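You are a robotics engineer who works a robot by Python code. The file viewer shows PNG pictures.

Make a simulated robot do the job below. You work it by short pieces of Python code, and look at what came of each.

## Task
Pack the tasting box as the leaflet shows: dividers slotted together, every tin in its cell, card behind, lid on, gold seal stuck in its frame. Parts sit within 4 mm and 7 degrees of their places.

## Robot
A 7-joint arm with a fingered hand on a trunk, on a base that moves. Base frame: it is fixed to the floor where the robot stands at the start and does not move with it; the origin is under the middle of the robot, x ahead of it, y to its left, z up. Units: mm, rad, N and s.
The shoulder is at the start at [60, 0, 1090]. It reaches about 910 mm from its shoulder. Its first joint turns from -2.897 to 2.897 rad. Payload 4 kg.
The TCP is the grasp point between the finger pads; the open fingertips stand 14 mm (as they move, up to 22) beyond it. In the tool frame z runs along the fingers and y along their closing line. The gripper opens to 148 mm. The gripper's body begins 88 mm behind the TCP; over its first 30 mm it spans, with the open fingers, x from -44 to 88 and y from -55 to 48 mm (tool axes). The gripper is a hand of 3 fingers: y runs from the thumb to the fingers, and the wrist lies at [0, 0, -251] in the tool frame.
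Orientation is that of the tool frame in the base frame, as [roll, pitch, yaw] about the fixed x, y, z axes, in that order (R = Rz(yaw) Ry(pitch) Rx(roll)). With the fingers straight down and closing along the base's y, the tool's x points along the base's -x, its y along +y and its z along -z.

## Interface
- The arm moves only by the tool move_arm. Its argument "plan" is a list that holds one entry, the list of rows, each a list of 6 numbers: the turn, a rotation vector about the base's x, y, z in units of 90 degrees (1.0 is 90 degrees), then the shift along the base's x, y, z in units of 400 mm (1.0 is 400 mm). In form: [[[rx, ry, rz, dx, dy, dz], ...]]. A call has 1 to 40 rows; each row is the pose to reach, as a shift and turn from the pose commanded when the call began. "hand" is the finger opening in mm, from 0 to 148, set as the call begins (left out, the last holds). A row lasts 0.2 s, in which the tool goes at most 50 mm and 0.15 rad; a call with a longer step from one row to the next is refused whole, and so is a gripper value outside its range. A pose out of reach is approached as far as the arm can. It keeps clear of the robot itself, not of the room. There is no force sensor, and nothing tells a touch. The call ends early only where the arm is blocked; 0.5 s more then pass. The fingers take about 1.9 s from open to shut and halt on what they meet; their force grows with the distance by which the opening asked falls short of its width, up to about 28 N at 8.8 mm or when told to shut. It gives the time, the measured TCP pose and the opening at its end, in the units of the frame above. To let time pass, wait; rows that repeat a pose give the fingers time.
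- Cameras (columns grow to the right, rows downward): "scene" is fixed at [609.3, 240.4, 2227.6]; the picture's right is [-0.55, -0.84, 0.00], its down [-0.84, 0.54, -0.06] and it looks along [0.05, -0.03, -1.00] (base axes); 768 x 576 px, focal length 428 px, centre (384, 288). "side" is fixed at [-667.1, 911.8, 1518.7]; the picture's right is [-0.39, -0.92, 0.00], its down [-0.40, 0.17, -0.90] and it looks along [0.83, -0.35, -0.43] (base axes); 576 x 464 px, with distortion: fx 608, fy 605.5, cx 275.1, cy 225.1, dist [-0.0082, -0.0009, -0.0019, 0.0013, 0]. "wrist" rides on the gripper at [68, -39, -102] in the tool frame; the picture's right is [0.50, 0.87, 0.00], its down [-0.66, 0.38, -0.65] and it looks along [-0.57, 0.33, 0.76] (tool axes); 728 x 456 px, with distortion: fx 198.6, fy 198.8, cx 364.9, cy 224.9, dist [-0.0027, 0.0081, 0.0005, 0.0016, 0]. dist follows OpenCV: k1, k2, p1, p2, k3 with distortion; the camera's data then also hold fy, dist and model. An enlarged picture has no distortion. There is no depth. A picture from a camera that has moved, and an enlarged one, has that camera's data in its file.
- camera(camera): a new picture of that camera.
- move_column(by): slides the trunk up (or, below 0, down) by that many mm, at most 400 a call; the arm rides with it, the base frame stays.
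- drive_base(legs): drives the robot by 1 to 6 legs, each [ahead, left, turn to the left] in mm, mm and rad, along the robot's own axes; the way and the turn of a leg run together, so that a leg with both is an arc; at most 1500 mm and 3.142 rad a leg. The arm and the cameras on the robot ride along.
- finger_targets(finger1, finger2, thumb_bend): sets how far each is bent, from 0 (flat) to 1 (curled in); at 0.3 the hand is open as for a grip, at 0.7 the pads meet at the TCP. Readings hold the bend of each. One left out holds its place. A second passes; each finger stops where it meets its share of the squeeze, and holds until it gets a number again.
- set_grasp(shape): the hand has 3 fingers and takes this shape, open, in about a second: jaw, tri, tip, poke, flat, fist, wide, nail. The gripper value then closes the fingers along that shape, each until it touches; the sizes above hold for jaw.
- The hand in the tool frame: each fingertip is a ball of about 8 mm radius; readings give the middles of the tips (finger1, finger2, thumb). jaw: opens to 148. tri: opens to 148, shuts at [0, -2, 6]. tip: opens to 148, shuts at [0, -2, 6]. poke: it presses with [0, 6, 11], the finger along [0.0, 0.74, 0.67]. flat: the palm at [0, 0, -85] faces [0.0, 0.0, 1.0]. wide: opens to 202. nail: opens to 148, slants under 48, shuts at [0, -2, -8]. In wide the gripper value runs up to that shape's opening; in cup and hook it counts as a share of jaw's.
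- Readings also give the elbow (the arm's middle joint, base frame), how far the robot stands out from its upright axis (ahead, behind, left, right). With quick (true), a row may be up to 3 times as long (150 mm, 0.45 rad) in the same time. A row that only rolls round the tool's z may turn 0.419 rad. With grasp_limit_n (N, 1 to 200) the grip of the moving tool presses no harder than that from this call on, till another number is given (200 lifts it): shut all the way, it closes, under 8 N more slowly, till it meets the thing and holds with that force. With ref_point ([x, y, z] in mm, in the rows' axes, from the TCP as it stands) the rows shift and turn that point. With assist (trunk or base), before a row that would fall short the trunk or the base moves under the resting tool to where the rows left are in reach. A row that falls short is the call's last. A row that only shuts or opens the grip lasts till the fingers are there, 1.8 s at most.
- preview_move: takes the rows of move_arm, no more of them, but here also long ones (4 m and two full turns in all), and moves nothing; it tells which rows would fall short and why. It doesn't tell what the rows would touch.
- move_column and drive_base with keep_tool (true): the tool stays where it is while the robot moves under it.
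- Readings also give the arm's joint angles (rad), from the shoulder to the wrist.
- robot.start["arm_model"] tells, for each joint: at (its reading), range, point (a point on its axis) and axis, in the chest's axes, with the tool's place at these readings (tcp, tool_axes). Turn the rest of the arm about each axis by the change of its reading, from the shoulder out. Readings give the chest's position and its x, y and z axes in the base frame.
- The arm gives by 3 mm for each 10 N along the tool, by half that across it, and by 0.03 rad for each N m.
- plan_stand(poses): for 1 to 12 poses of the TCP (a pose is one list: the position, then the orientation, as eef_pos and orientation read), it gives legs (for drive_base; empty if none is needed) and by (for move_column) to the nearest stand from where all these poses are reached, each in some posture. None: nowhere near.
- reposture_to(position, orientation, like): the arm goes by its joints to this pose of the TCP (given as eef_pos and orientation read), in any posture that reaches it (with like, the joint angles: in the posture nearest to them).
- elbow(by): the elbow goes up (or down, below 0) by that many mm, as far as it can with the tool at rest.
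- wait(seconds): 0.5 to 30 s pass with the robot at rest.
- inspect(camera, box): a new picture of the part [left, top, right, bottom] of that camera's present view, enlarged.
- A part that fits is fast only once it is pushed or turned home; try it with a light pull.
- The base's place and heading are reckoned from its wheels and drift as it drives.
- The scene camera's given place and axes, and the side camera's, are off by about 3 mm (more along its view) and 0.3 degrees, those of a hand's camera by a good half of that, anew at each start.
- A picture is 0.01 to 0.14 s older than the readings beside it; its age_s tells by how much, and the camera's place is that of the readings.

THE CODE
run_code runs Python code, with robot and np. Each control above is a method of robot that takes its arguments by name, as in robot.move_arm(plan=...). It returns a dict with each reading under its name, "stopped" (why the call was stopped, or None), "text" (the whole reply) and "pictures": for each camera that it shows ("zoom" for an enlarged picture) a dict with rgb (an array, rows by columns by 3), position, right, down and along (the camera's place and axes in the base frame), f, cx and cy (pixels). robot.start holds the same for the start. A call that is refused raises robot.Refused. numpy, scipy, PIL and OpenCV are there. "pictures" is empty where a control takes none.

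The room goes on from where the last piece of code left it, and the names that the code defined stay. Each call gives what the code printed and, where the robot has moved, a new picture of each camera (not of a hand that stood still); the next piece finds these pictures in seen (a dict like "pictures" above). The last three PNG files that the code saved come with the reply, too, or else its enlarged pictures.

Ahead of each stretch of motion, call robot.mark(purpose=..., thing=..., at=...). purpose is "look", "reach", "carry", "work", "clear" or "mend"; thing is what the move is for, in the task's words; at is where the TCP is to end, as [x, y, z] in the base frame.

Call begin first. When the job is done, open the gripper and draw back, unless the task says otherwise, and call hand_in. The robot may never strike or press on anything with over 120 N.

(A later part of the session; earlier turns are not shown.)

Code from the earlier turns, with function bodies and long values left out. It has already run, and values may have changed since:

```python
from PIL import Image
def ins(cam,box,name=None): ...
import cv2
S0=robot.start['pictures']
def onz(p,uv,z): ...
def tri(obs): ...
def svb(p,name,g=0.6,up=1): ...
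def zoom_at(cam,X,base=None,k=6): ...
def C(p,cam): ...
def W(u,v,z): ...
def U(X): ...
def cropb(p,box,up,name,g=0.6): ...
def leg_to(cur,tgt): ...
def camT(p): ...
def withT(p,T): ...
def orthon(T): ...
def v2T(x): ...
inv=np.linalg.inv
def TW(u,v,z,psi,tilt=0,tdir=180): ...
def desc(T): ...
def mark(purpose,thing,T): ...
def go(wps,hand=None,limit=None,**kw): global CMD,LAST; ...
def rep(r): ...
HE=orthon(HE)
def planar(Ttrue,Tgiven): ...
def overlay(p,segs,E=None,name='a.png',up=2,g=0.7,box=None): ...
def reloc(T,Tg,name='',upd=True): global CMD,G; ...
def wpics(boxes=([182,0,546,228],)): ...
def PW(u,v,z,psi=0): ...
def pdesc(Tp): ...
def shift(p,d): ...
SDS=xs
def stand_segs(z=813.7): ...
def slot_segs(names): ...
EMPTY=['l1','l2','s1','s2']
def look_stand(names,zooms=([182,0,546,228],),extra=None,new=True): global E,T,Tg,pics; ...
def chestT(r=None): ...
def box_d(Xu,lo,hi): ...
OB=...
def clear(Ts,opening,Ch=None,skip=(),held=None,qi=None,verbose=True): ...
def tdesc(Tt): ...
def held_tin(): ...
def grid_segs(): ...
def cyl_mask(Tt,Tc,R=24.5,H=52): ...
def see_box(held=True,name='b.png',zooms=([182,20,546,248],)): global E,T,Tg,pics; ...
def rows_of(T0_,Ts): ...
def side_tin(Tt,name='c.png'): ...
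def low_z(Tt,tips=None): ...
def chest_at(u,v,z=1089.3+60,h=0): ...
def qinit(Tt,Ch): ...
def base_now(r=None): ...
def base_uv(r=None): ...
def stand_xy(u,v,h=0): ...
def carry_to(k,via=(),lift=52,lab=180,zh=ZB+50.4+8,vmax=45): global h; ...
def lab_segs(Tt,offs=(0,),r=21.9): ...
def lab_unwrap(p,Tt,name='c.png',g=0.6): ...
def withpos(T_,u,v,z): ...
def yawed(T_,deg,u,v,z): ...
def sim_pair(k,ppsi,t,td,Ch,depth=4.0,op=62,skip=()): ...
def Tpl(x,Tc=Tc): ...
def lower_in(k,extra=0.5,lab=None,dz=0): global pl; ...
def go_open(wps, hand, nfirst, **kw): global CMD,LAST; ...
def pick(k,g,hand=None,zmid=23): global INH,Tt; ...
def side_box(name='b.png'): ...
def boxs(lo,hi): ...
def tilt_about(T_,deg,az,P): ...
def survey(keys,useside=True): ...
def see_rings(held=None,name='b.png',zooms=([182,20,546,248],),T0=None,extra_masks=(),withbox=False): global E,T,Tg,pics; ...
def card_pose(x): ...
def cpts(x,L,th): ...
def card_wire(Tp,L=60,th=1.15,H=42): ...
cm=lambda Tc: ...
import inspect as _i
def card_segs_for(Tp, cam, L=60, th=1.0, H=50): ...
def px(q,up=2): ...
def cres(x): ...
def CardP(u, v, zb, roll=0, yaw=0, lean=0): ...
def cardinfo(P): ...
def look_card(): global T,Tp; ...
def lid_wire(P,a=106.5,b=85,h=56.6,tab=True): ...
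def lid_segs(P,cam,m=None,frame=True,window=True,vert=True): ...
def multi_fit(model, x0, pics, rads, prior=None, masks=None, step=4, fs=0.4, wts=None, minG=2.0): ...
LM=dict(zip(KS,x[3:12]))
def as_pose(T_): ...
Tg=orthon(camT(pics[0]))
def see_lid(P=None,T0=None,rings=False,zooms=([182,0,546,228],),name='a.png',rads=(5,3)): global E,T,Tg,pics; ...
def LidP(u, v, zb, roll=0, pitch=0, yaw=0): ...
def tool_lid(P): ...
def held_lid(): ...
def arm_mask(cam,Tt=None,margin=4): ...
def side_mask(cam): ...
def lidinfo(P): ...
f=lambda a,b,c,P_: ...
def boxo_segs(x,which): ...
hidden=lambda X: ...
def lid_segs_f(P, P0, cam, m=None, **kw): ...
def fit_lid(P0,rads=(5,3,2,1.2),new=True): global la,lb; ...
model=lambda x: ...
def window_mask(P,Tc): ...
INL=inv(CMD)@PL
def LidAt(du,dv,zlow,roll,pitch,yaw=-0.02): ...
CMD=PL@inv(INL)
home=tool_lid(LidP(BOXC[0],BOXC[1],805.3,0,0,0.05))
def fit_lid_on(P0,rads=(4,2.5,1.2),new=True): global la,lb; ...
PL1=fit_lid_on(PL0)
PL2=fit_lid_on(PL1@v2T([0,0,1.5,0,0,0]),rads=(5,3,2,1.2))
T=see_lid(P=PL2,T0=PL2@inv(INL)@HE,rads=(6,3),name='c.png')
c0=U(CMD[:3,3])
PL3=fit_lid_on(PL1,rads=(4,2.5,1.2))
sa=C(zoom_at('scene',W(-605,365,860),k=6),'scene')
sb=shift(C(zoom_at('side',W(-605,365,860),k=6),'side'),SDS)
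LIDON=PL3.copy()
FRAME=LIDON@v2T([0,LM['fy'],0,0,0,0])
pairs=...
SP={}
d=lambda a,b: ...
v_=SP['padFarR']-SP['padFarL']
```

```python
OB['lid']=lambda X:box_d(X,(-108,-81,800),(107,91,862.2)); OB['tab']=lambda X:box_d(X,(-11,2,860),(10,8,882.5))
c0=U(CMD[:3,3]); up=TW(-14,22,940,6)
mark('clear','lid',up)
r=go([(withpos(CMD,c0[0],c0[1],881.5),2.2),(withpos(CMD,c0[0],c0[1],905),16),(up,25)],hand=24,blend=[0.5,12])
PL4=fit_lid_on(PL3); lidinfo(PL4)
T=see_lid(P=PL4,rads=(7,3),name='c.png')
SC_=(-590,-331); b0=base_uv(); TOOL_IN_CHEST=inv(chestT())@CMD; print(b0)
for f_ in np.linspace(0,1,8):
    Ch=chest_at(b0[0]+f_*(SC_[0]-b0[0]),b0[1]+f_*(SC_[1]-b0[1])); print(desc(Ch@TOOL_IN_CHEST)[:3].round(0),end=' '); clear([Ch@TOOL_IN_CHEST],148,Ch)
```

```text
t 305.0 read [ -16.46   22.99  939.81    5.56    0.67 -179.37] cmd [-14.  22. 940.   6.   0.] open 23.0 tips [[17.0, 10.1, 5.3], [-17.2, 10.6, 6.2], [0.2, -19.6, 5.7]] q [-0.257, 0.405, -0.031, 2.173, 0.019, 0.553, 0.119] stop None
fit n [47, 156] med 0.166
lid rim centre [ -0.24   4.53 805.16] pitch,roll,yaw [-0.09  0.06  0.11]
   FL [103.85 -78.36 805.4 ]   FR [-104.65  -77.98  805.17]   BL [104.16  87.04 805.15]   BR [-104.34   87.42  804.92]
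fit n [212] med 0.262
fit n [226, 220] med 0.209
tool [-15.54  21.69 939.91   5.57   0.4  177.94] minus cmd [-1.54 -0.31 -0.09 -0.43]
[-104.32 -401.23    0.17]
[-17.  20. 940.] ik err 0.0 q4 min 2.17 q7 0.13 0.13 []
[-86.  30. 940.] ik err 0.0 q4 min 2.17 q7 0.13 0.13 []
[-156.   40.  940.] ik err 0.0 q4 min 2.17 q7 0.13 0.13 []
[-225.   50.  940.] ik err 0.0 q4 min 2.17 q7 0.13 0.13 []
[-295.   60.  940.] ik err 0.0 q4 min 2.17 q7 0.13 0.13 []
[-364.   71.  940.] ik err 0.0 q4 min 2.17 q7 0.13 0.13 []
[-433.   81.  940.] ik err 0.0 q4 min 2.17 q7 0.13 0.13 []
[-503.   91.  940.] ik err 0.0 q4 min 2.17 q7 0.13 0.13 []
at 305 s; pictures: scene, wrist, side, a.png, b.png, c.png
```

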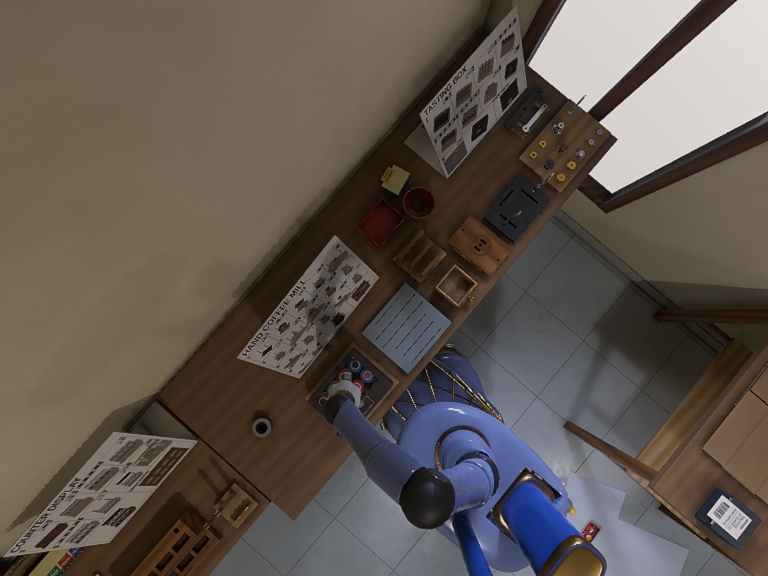

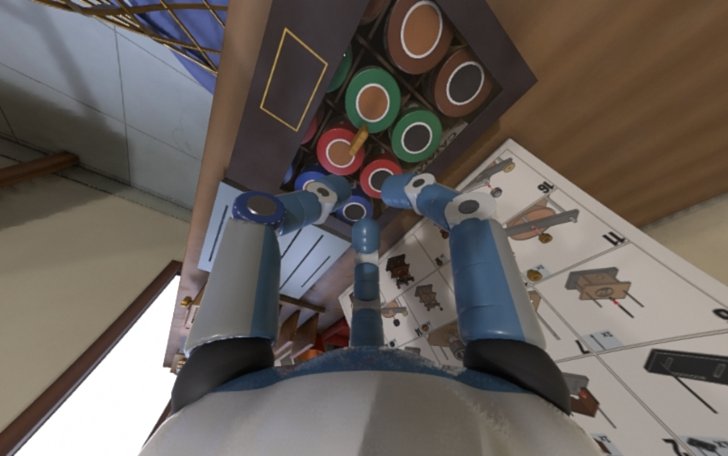

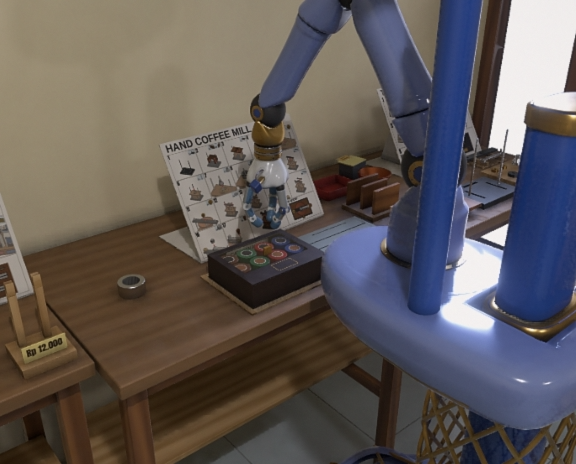

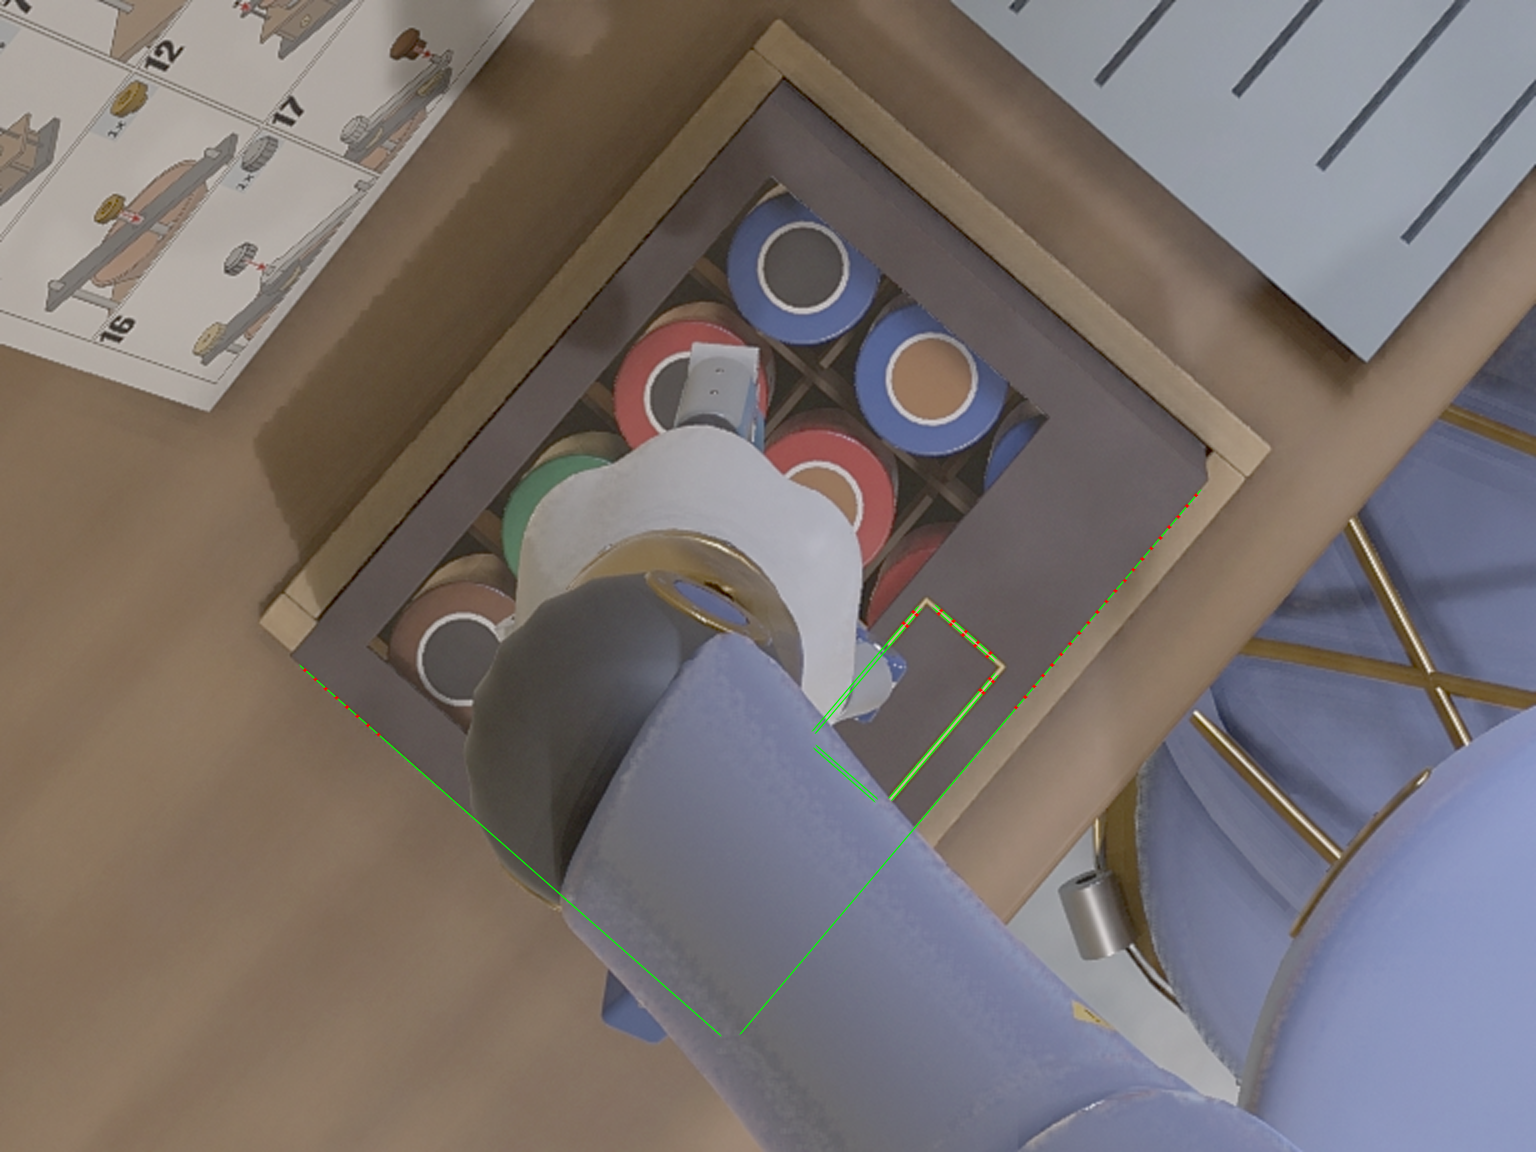

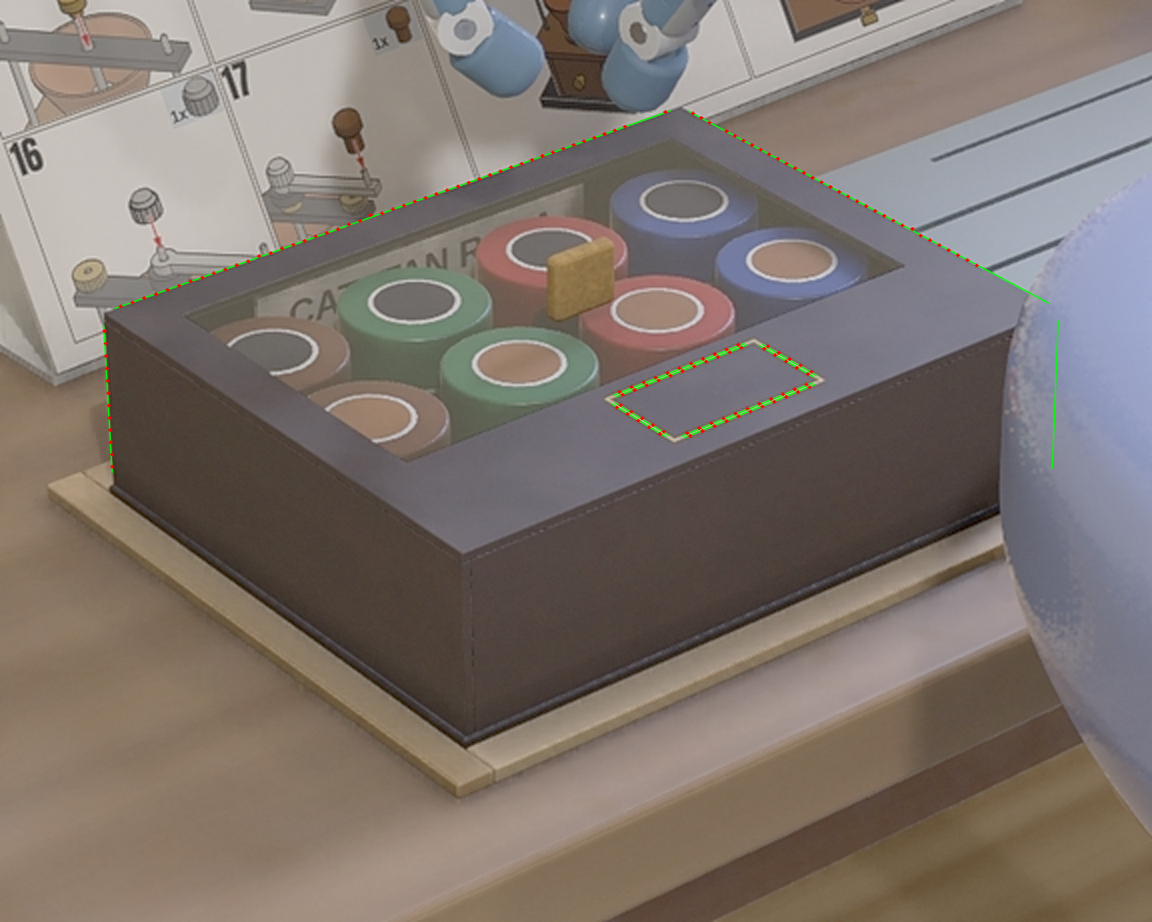

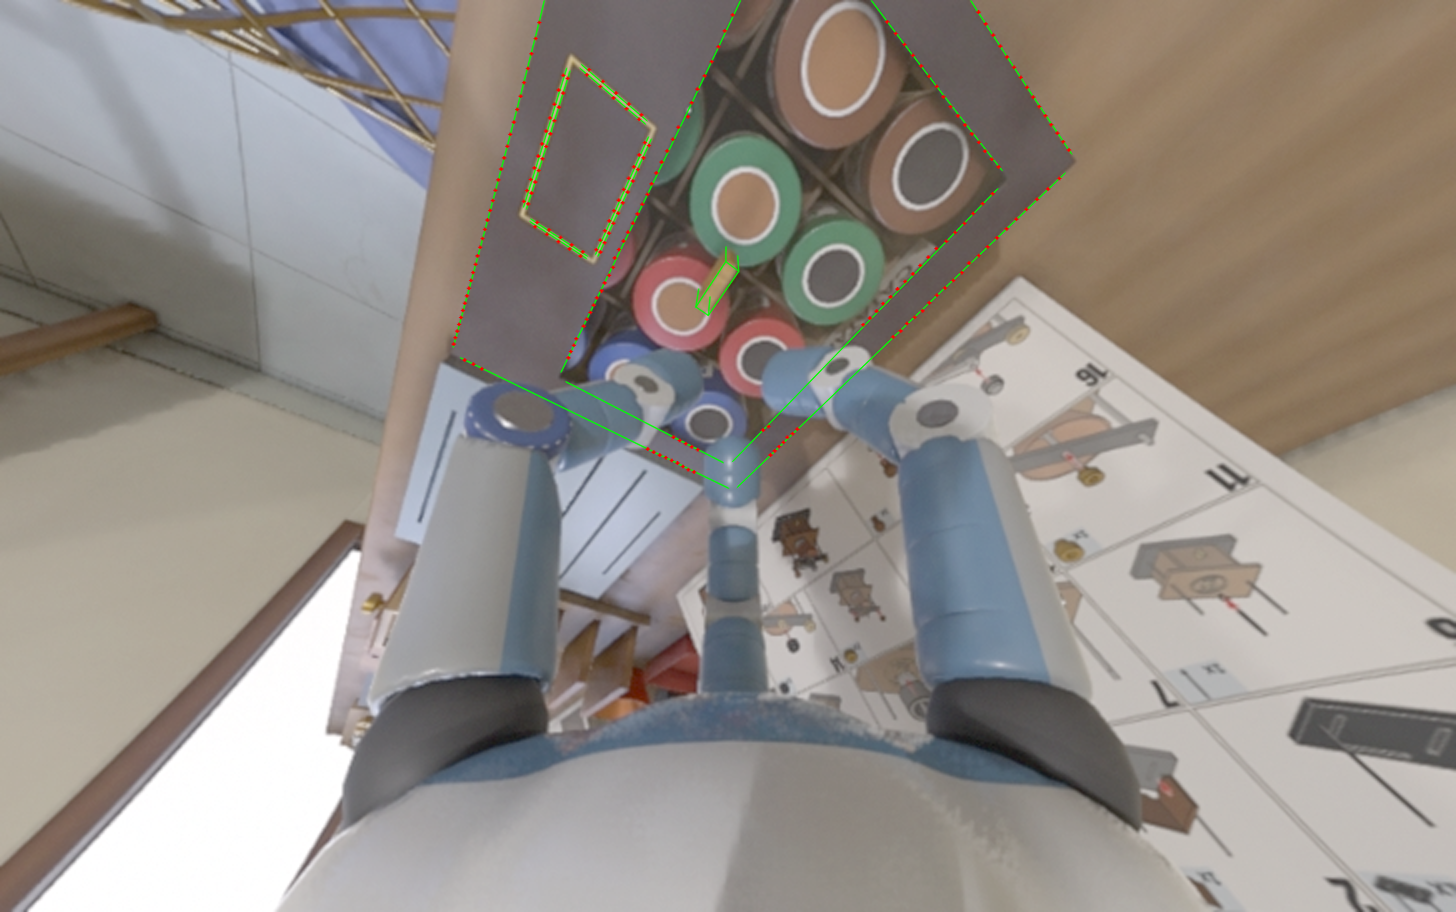

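```python
reloc(T,Tg,'lid on'); LIDON=PL4.copy(); FRAME=LIDON@v2T([0,LM['fy'],0,0,0,0]); print(pdesc(FRAME))
ps=shift(C(ins('side',[300,200,576,422]),'side'),SDS); Ch=chestT(); b0=base_uv()
sg=[]
for z_ in (860,900,940):
    for a_ in np.radians(np.arange(-60,150,10)):
        g_=lambda a:(Ch@[60+168*np.cos(a),168*np.sin(a),z_-Ch[2,3],1])[:3]
        sg.append((g_(a_),g_(a_+np.radians(10))))
overlay(ps,sg,None,'a.png',g=0.7)
pa=C(ins('scene',[340,330,560,495]),'scene'); overlay(pa,sg,None,'b.png',g=0.6)
for f_ in np.linspace(0,1,11):
    u_,v_=b0[0]+f_*(SC_[0]-b0[0]),b0[1]+f_*(SC_[1]-b0[1]); dd=lambda c,R:np.hypot(c[0]-np.clip(c[0],-417,-376),c[1]+91)-R
    print(round(u_),round(v_),round(min(dd((u_,v_),230),dd((u_+165,v_+95),111),dd((u_-165,v_+95),111))),end=' | ')
```

```text
vision [-15.54  21.69 939.91   5.57   0.4  177.94] | minus cmd [-1.54 -0.31 -0.09 -0.43]
[ -0.42 -55.48 862.25  -0.09   0.06   0.11]
-104 -402 130 | -153 -395 106 | -201 -388 91 | -250 -381 84 | -299 -374 63 | -347 -367 47 | -396 -360 39 | -444 -352 33 | -493 -345 35 | -541 -338 41 | -590 -331 34 |
at 305 s; pictures: a.png, b.png
```

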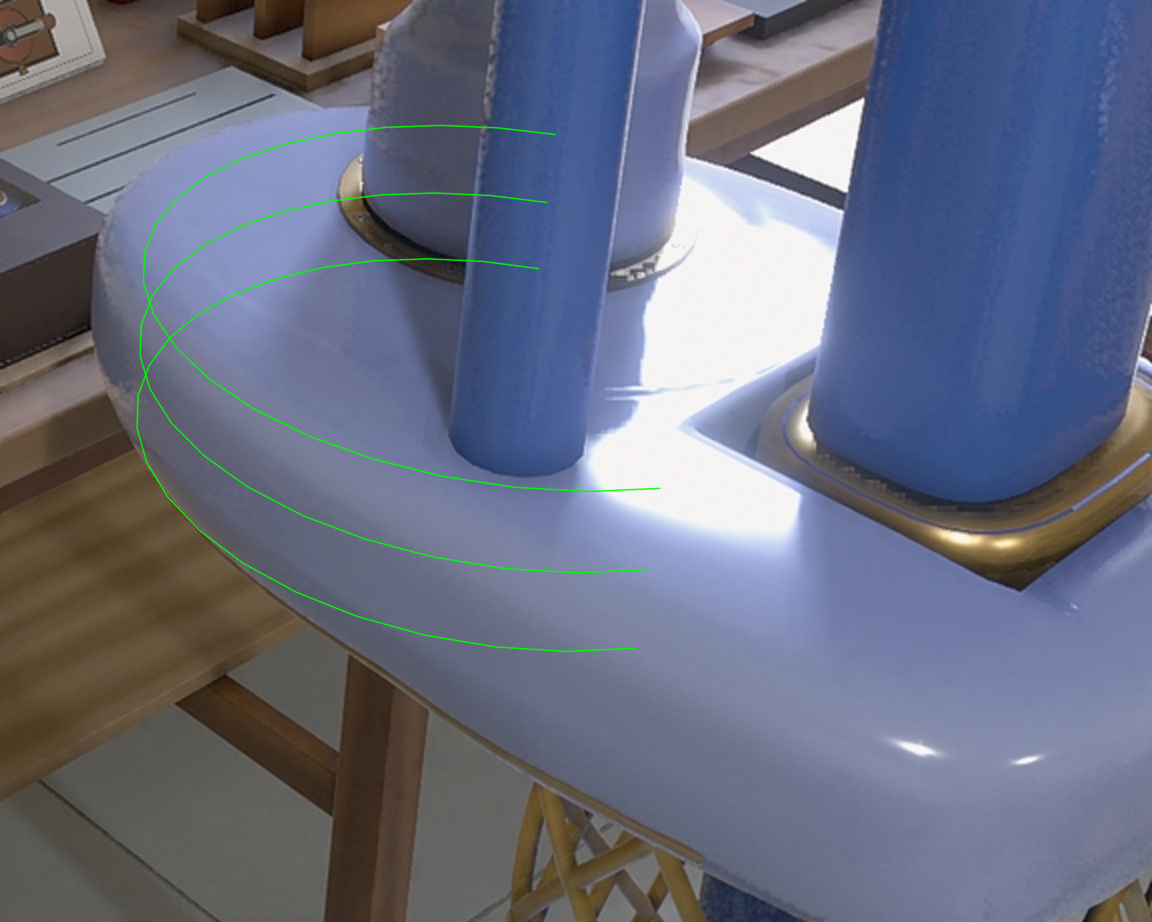

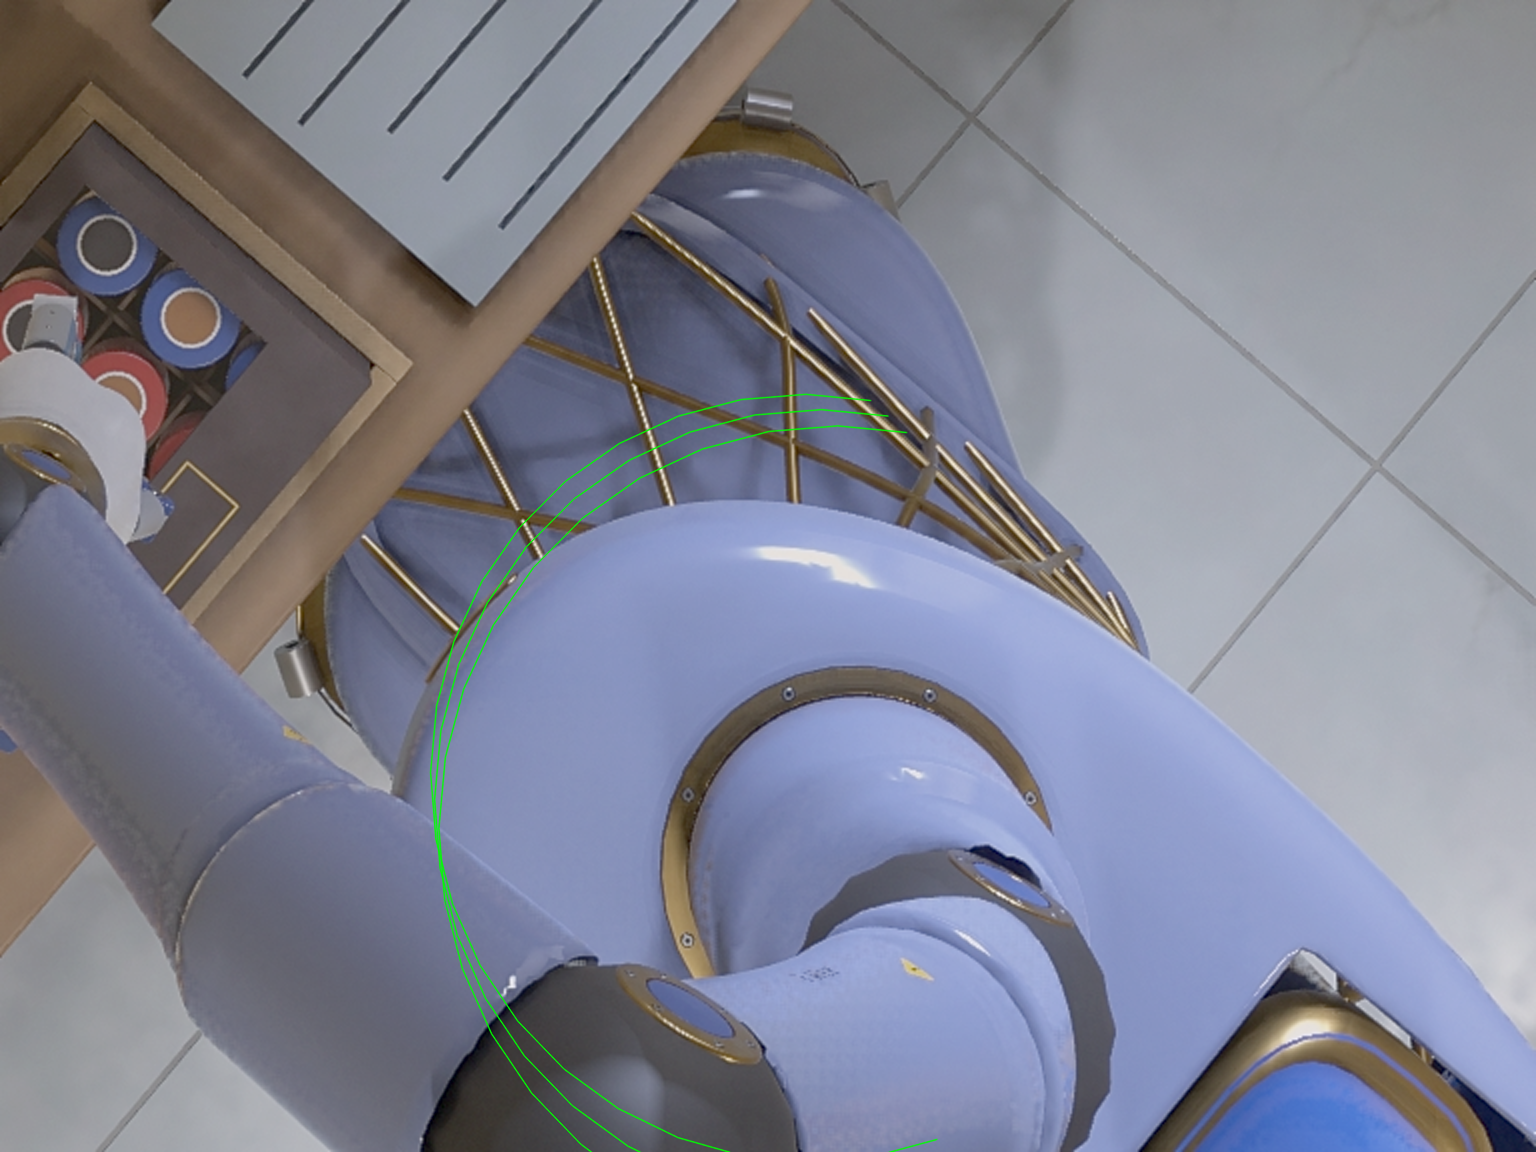

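```python
yawS=10.9
PADC=np.mean([SP[k_] for k_ in SP if k_.startswith('pad')],0); SEALC=np.mean([SP[k_] for k_ in SP if not k_.startswith('pad')],0); print(PADC,SEALC)
SEAL=PW(SEALC[0],SEALC[1],860.0,yawS); PAD=PW(PADC[0],PADC[1],859.2,yawS)
SC_=(-598,-332)
mark('reach','gold seal',TW(SEALC[0],SEALC[1]+4,863,yawS))
r=robot.set_grasp(shape='nail'); LAST=r; rep(r); print(r['bend'])
TOOL_IN_CHEST=inv(chestT())@CMD
r=robot.drive_base(legs=[leg_to(base_now(),stand_xy(*SC_))]); LAST=r; STAND=7; print(r['stopped'])
CMD=chestT()@TOOL_IN_CHEST; rep(r); print(base_uv())
def rect_segs(P,a,b,z=0,e=1.5,pol=None):
    f=lambda x,y:(P@[x,y,z,1])[:3]; ex,ey=P[:3,0],P[:3,1]; pl=lambda d:None if pol is None else (d,pol)
    return [(f(-a+e,b),f(a-e,b),pl(-ey)),(f(-a+e,-b),f(a-e,-b),pl(ey)),(f(-a,-b+e),f(-a,b-e),pl(ex)),(f(a,-b+e),f(a,b-e),pl(-ex))]
pics=wpics(); Tg=orthon(camT(pics[0]))
overlay(withT(pics[0],CMD@HE),rect_segs(PAD,40,30)+rect_segs(SEAL,25,13.3)+stand_segs()+slot_segs(EMPTY),None,'a.png',up=2)
```

```text
[-610.68  340.84  858.36] [-605.15  369.48  859.27]
t 305.9 read [-16.44  21.67 939.48   5.56   0.55 179.61] cmd [-15.54  21.69 939.91   5.57   0.4 ] open 137.3 tips [[69.7, 39.6, 5.9], [-70.1, 40.2, 5.5], [-0.1, -80.9, 6.0]] q [-0.258, 0.405, -0.033, 2.173, 0.019, 0.553, 0.12] stop None
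[0.31, 0.31, 0.33]
stopped in leg 1: the robot was blocked (the scanner: something stands in the base's way); the commanded pose is now the measured one
t 312.8 read [-345.98   67.18  940.58    4.99    0.67  175.2 ] cmd [-346.24   67.87  939.31    4.97    0.4 ] open 147.2 tips [[71.5, 41.7, 5.7], [-71.2, 40.6, 5.3], [0.1, -82.5, 6.3]] q [-0.26, 0.403, -0.033, 2.175, 0.017, 0.555, 0.122] stop stopped in leg 1: the robot was blocked (the scanner: something stands in the base's way); the commanded pose is now the measured one
[-426.58 -351.44   -0.24]
at 313 s; pictures: scene, wrist, side, a.png
```

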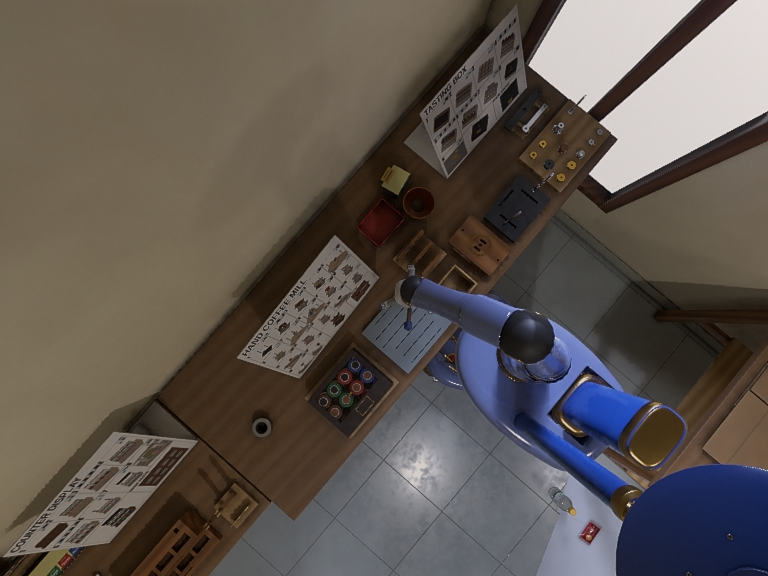

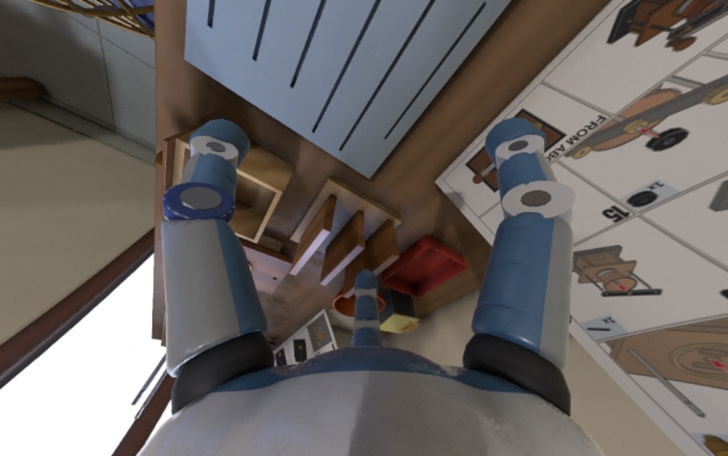

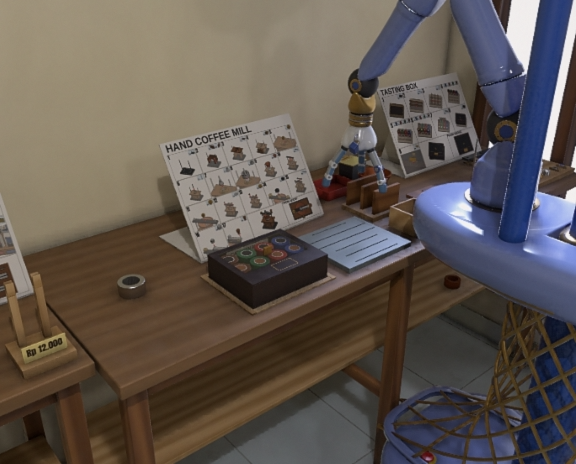

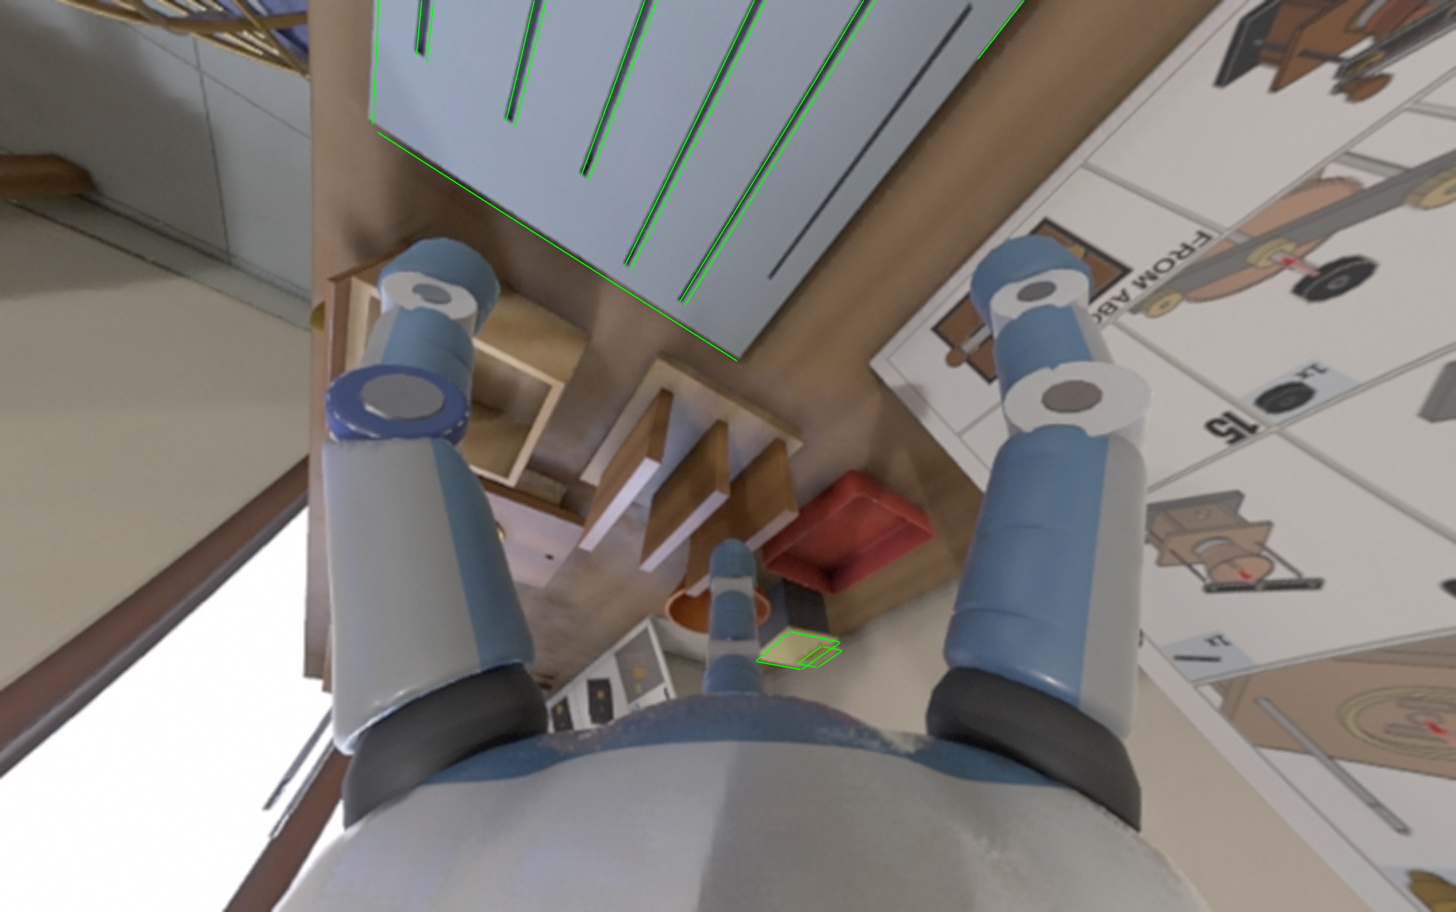

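```python
T=look_stand([],zooms=([182,0,546,228],)); G=planar(T,Tg); reloc(T,Tg,'stopped at leg'); b0=base_uv(); print(b0); print(LAST['text'])
ps=shift(C(ins('side',[340,300,543,464]),'side'),SDS); Ch=chestT(); sg=[]
def circ(cu,cv,R,z,a0=0,a1=360): return [(W(cu+R*np.sin(a),cv+R*np.cos(a),z),W(cu+R*np.sin(a+0.1745),cv+R*np.cos(a+0.1745),z)) for a in np.radians(np.arange(a0,a1,10))]
sg=circ(b0[0],b0[1],230,200)+circ(b0[0]+165,b0[1]+95,96,200)+[(W(-376,-91,0),W(-376,-91,770)),(W(-417,-91,0),W(-417,-91,770))]
overlay(ps,sg,None,'a.png',g=0.6)
pa=C(ins('scene',[400,260,620,425]),'scene'); overlay(pa,sg,None,'b.png',g=0.6)
pw=ins('wrist',[0,0,180,113]); overlay(withT(pw,T),sg,None,'c.png',g=0.6)
```

```text
edgefit n [233] med 0.301
edgefit n [240, 240] med 0.273
tool [-348.18   68.07  941.31    5.38    0.98 -166.97] minus cmd [-1.94  0.2   2.    0.41]
vision [-348.18   68.07  941.31    5.38    0.98 -166.97] | minus cmd [-1.94  0.2   2.    0.41]
[-434.78 -350.72    0.25]
time: 312.8
eef_pos: [617.7, 128.8, 941.1]
orientation: [3.13, 0.002, 1.901]
opening: 147.2
shape: nail
bend: [0.3, 0.3, 0.3]
fingertips: [[71.5, 41.7, 5.7], [-71.2, 40.6, 5.3], [0.1, -82.5, 6.3]]
joint angles: [-0.26, 0.403, -0.033, 2.175, 0.017, 0.555, 0.122]
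elbow: [432.6, 36.3, 1446.1]
trunk travel left (down, up): [-585.0, 5.0]
robot x, y, heading: [230.8, -50.2, 0.239]
stands out: [482.0, 353.0, 337.0, 265.0]
chest position: [228.0, -53.9, 1149.7]
chest axes: [[0.9719, 0.2354, -0.0001], [-0.2354, 0.9719, -0.0001], [0.0, 0.0001, 1.0]]
stopped in leg 1: the robot was blocked (the scanner: something stands in the base's way); the commanded pose is now the measured one
at 313 s; pictures: a.png, b.png, c.png
```

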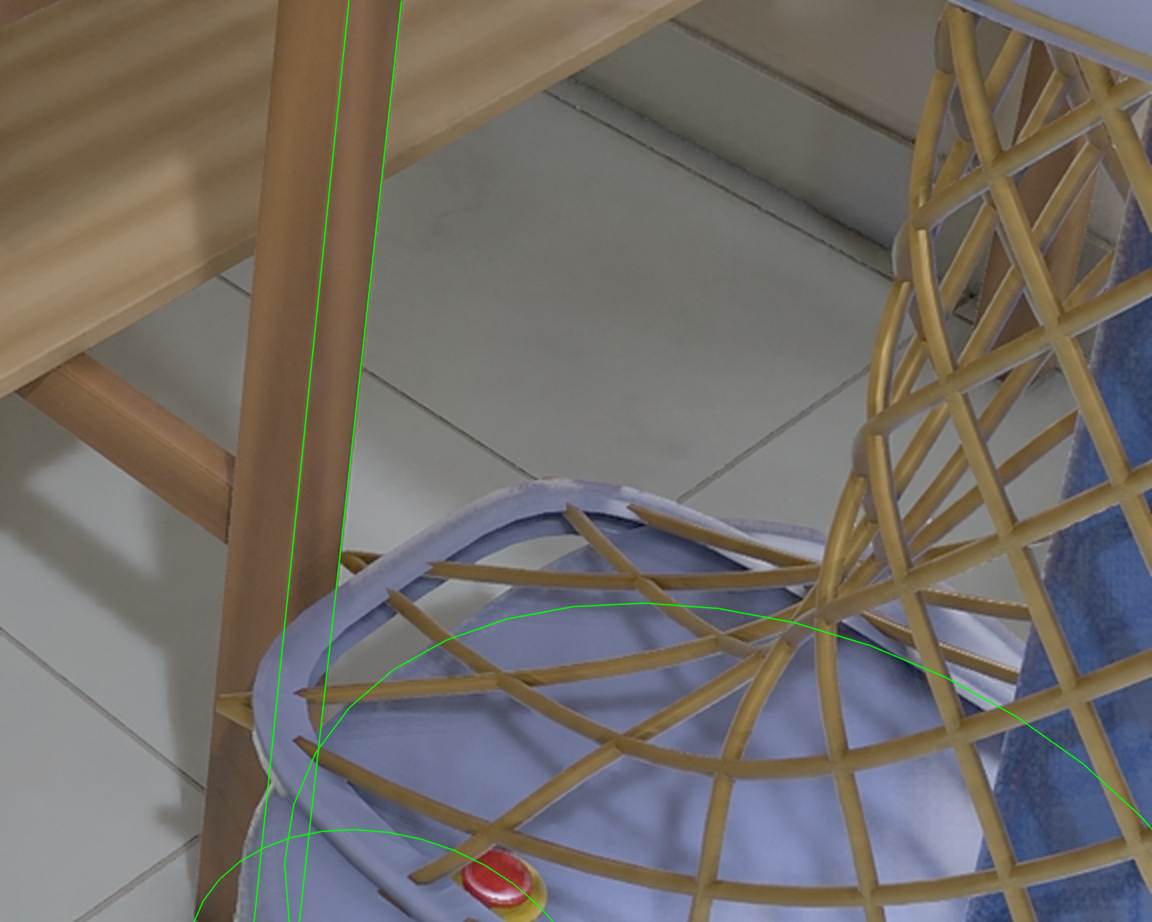

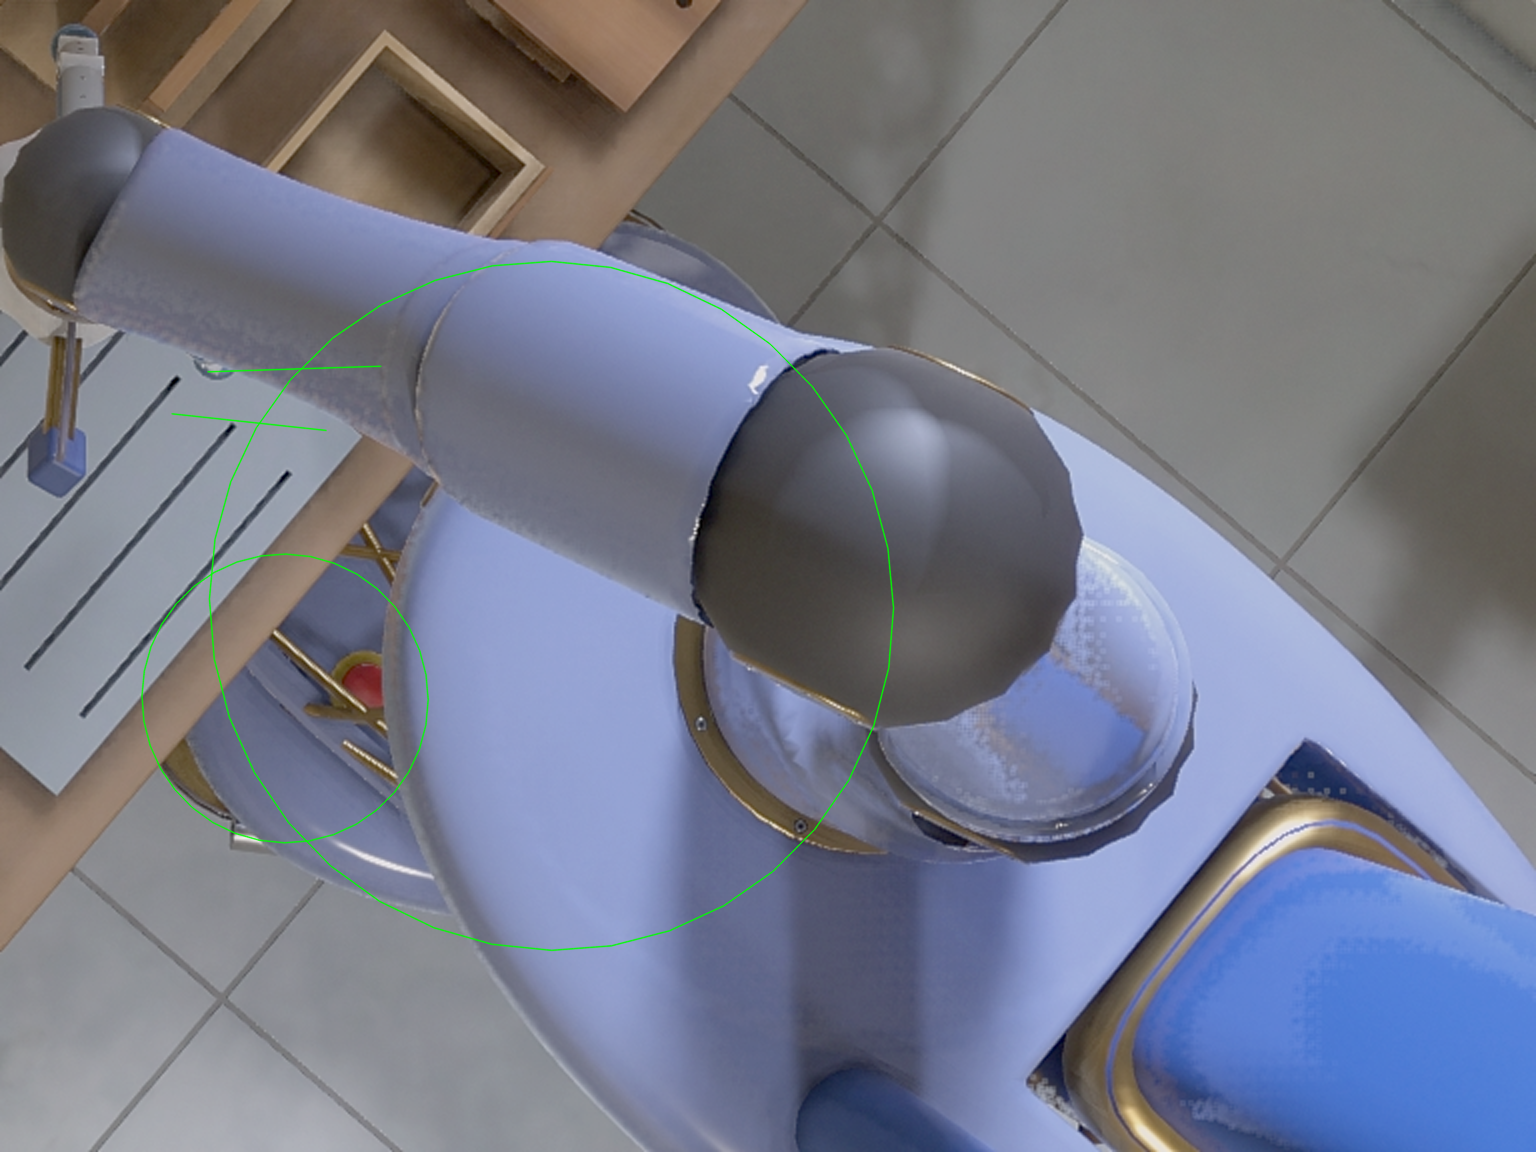

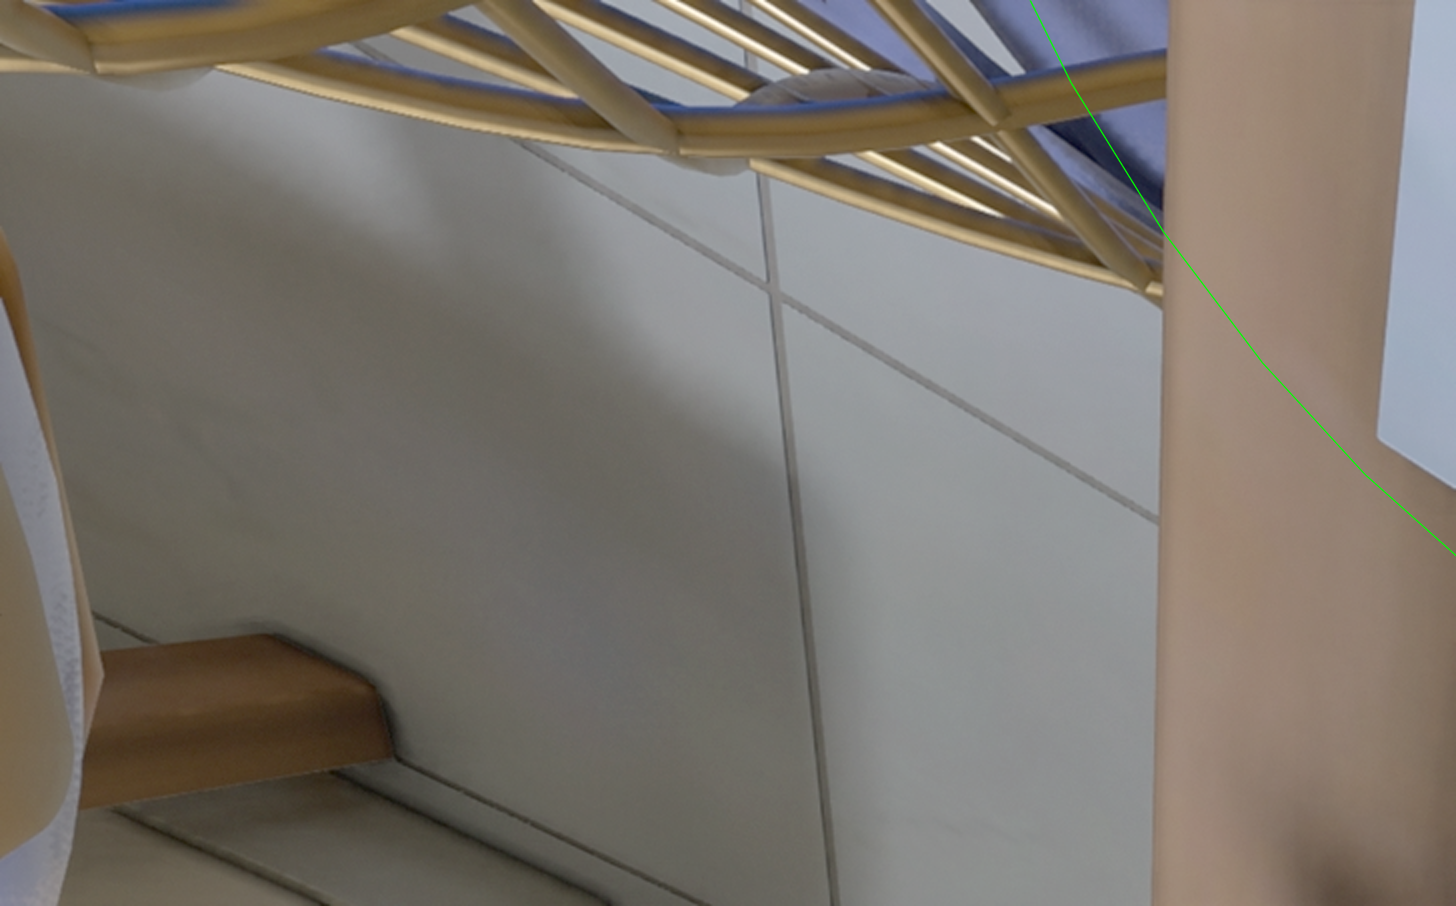

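```python
X,e=tri([(pa,px((362,683))),(ps,px((498,872)))]); print('button',(U(X)-[b0[0],b0[1],0]).round(0),e)
ring=[(385,897),(330,850),(285,795),(262,740),(258,690),(275,645),(310,607),(350,578),(400,548),(450,518),(500,492),(550,480),(600,483),(650,497),(700,517),(760,545),(830,575)]
import matplotlib; matplotlib.use('Agg'); import matplotlib.pyplot as plt
plt.figure(figsize=(11,8))
for z_ in (220,250,280,310):
    Q=np.array([U(onz(ps,px(q),z_))[:2]-b0[:2] for q in ring]); l,=plt.plot(-Q[:,0],Q[:,1],'-o',label=str(z_)); plt.plot(Q[:,0],Q[:,1],':',color=l.get_color())
plt.plot([-(-376-b0[0]),-(-417-b0[0])],[-91-b0[1]]*2,'k',lw=4); plt.axis('equal'); plt.grid(); plt.legend(); plt.savefig('a.png'); plt.close()
p0=C(S0['scene'],'scene'); svb(S0['scene'],'b.png',0.6,2)
```

```text
button [124.  72. 263.] [2.16 2.16]
Traceback (most recent call last):
  File "code200", line 3, in <module>
    import matplotlib; matplotlib.use('Agg'); import matplotlib.pyplot as plt
    ^^^^^^^^^^^^^^^^^
ModuleNotFoundError: No module named 'matplotlib'
at 313 s; pictures: none, as the robot has not moved
```

```python
im=np.full((800,1300,3),255,np.uint8); P2=lambda u,v:(int(650-2*u),int(700-2*v))
for g_ in range(-300,351,50):
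    cv2.line(im,P2(g_,-50),P2(g_,350),(220,220,220),1); cv2.line(im,P2(-320,g_),P2(320,g_),(220,220,220),1); cv2.putText(im,str(g_),P2(g_,-30),0,0.4,(0,0,0)); cv2.putText(im,str(g_),P2(320,g_),0,0.4,(0,0,0))
for z_,col in ((240,(255,0,0)),(270,(0,160,0)),(300,(0,0,255)),(330,(200,0,200))):
    Q=np.array([U(onz(ps,px(q),z_))[:2]-b0[:2] for q in ring])
    for i in range(len(Q)-1):
        cv2.line(im,P2(*Q[i]),P2(*Q[i+1]),col,2); cv2.circle(im,P2(-Q[i][0],Q[i][1]),3,col,-1)
cv2.line(im,P2(-376-b0[0],-91-b0[1]),P2(-417-b0[0],-91-b0[1]),(0,0,0),4)
Image.fromarray(im).save('a.png'); svb(S0['scene'],'b.png',0.6,2)
```

```text
at 313 s; pictures: a.png, b.png
```

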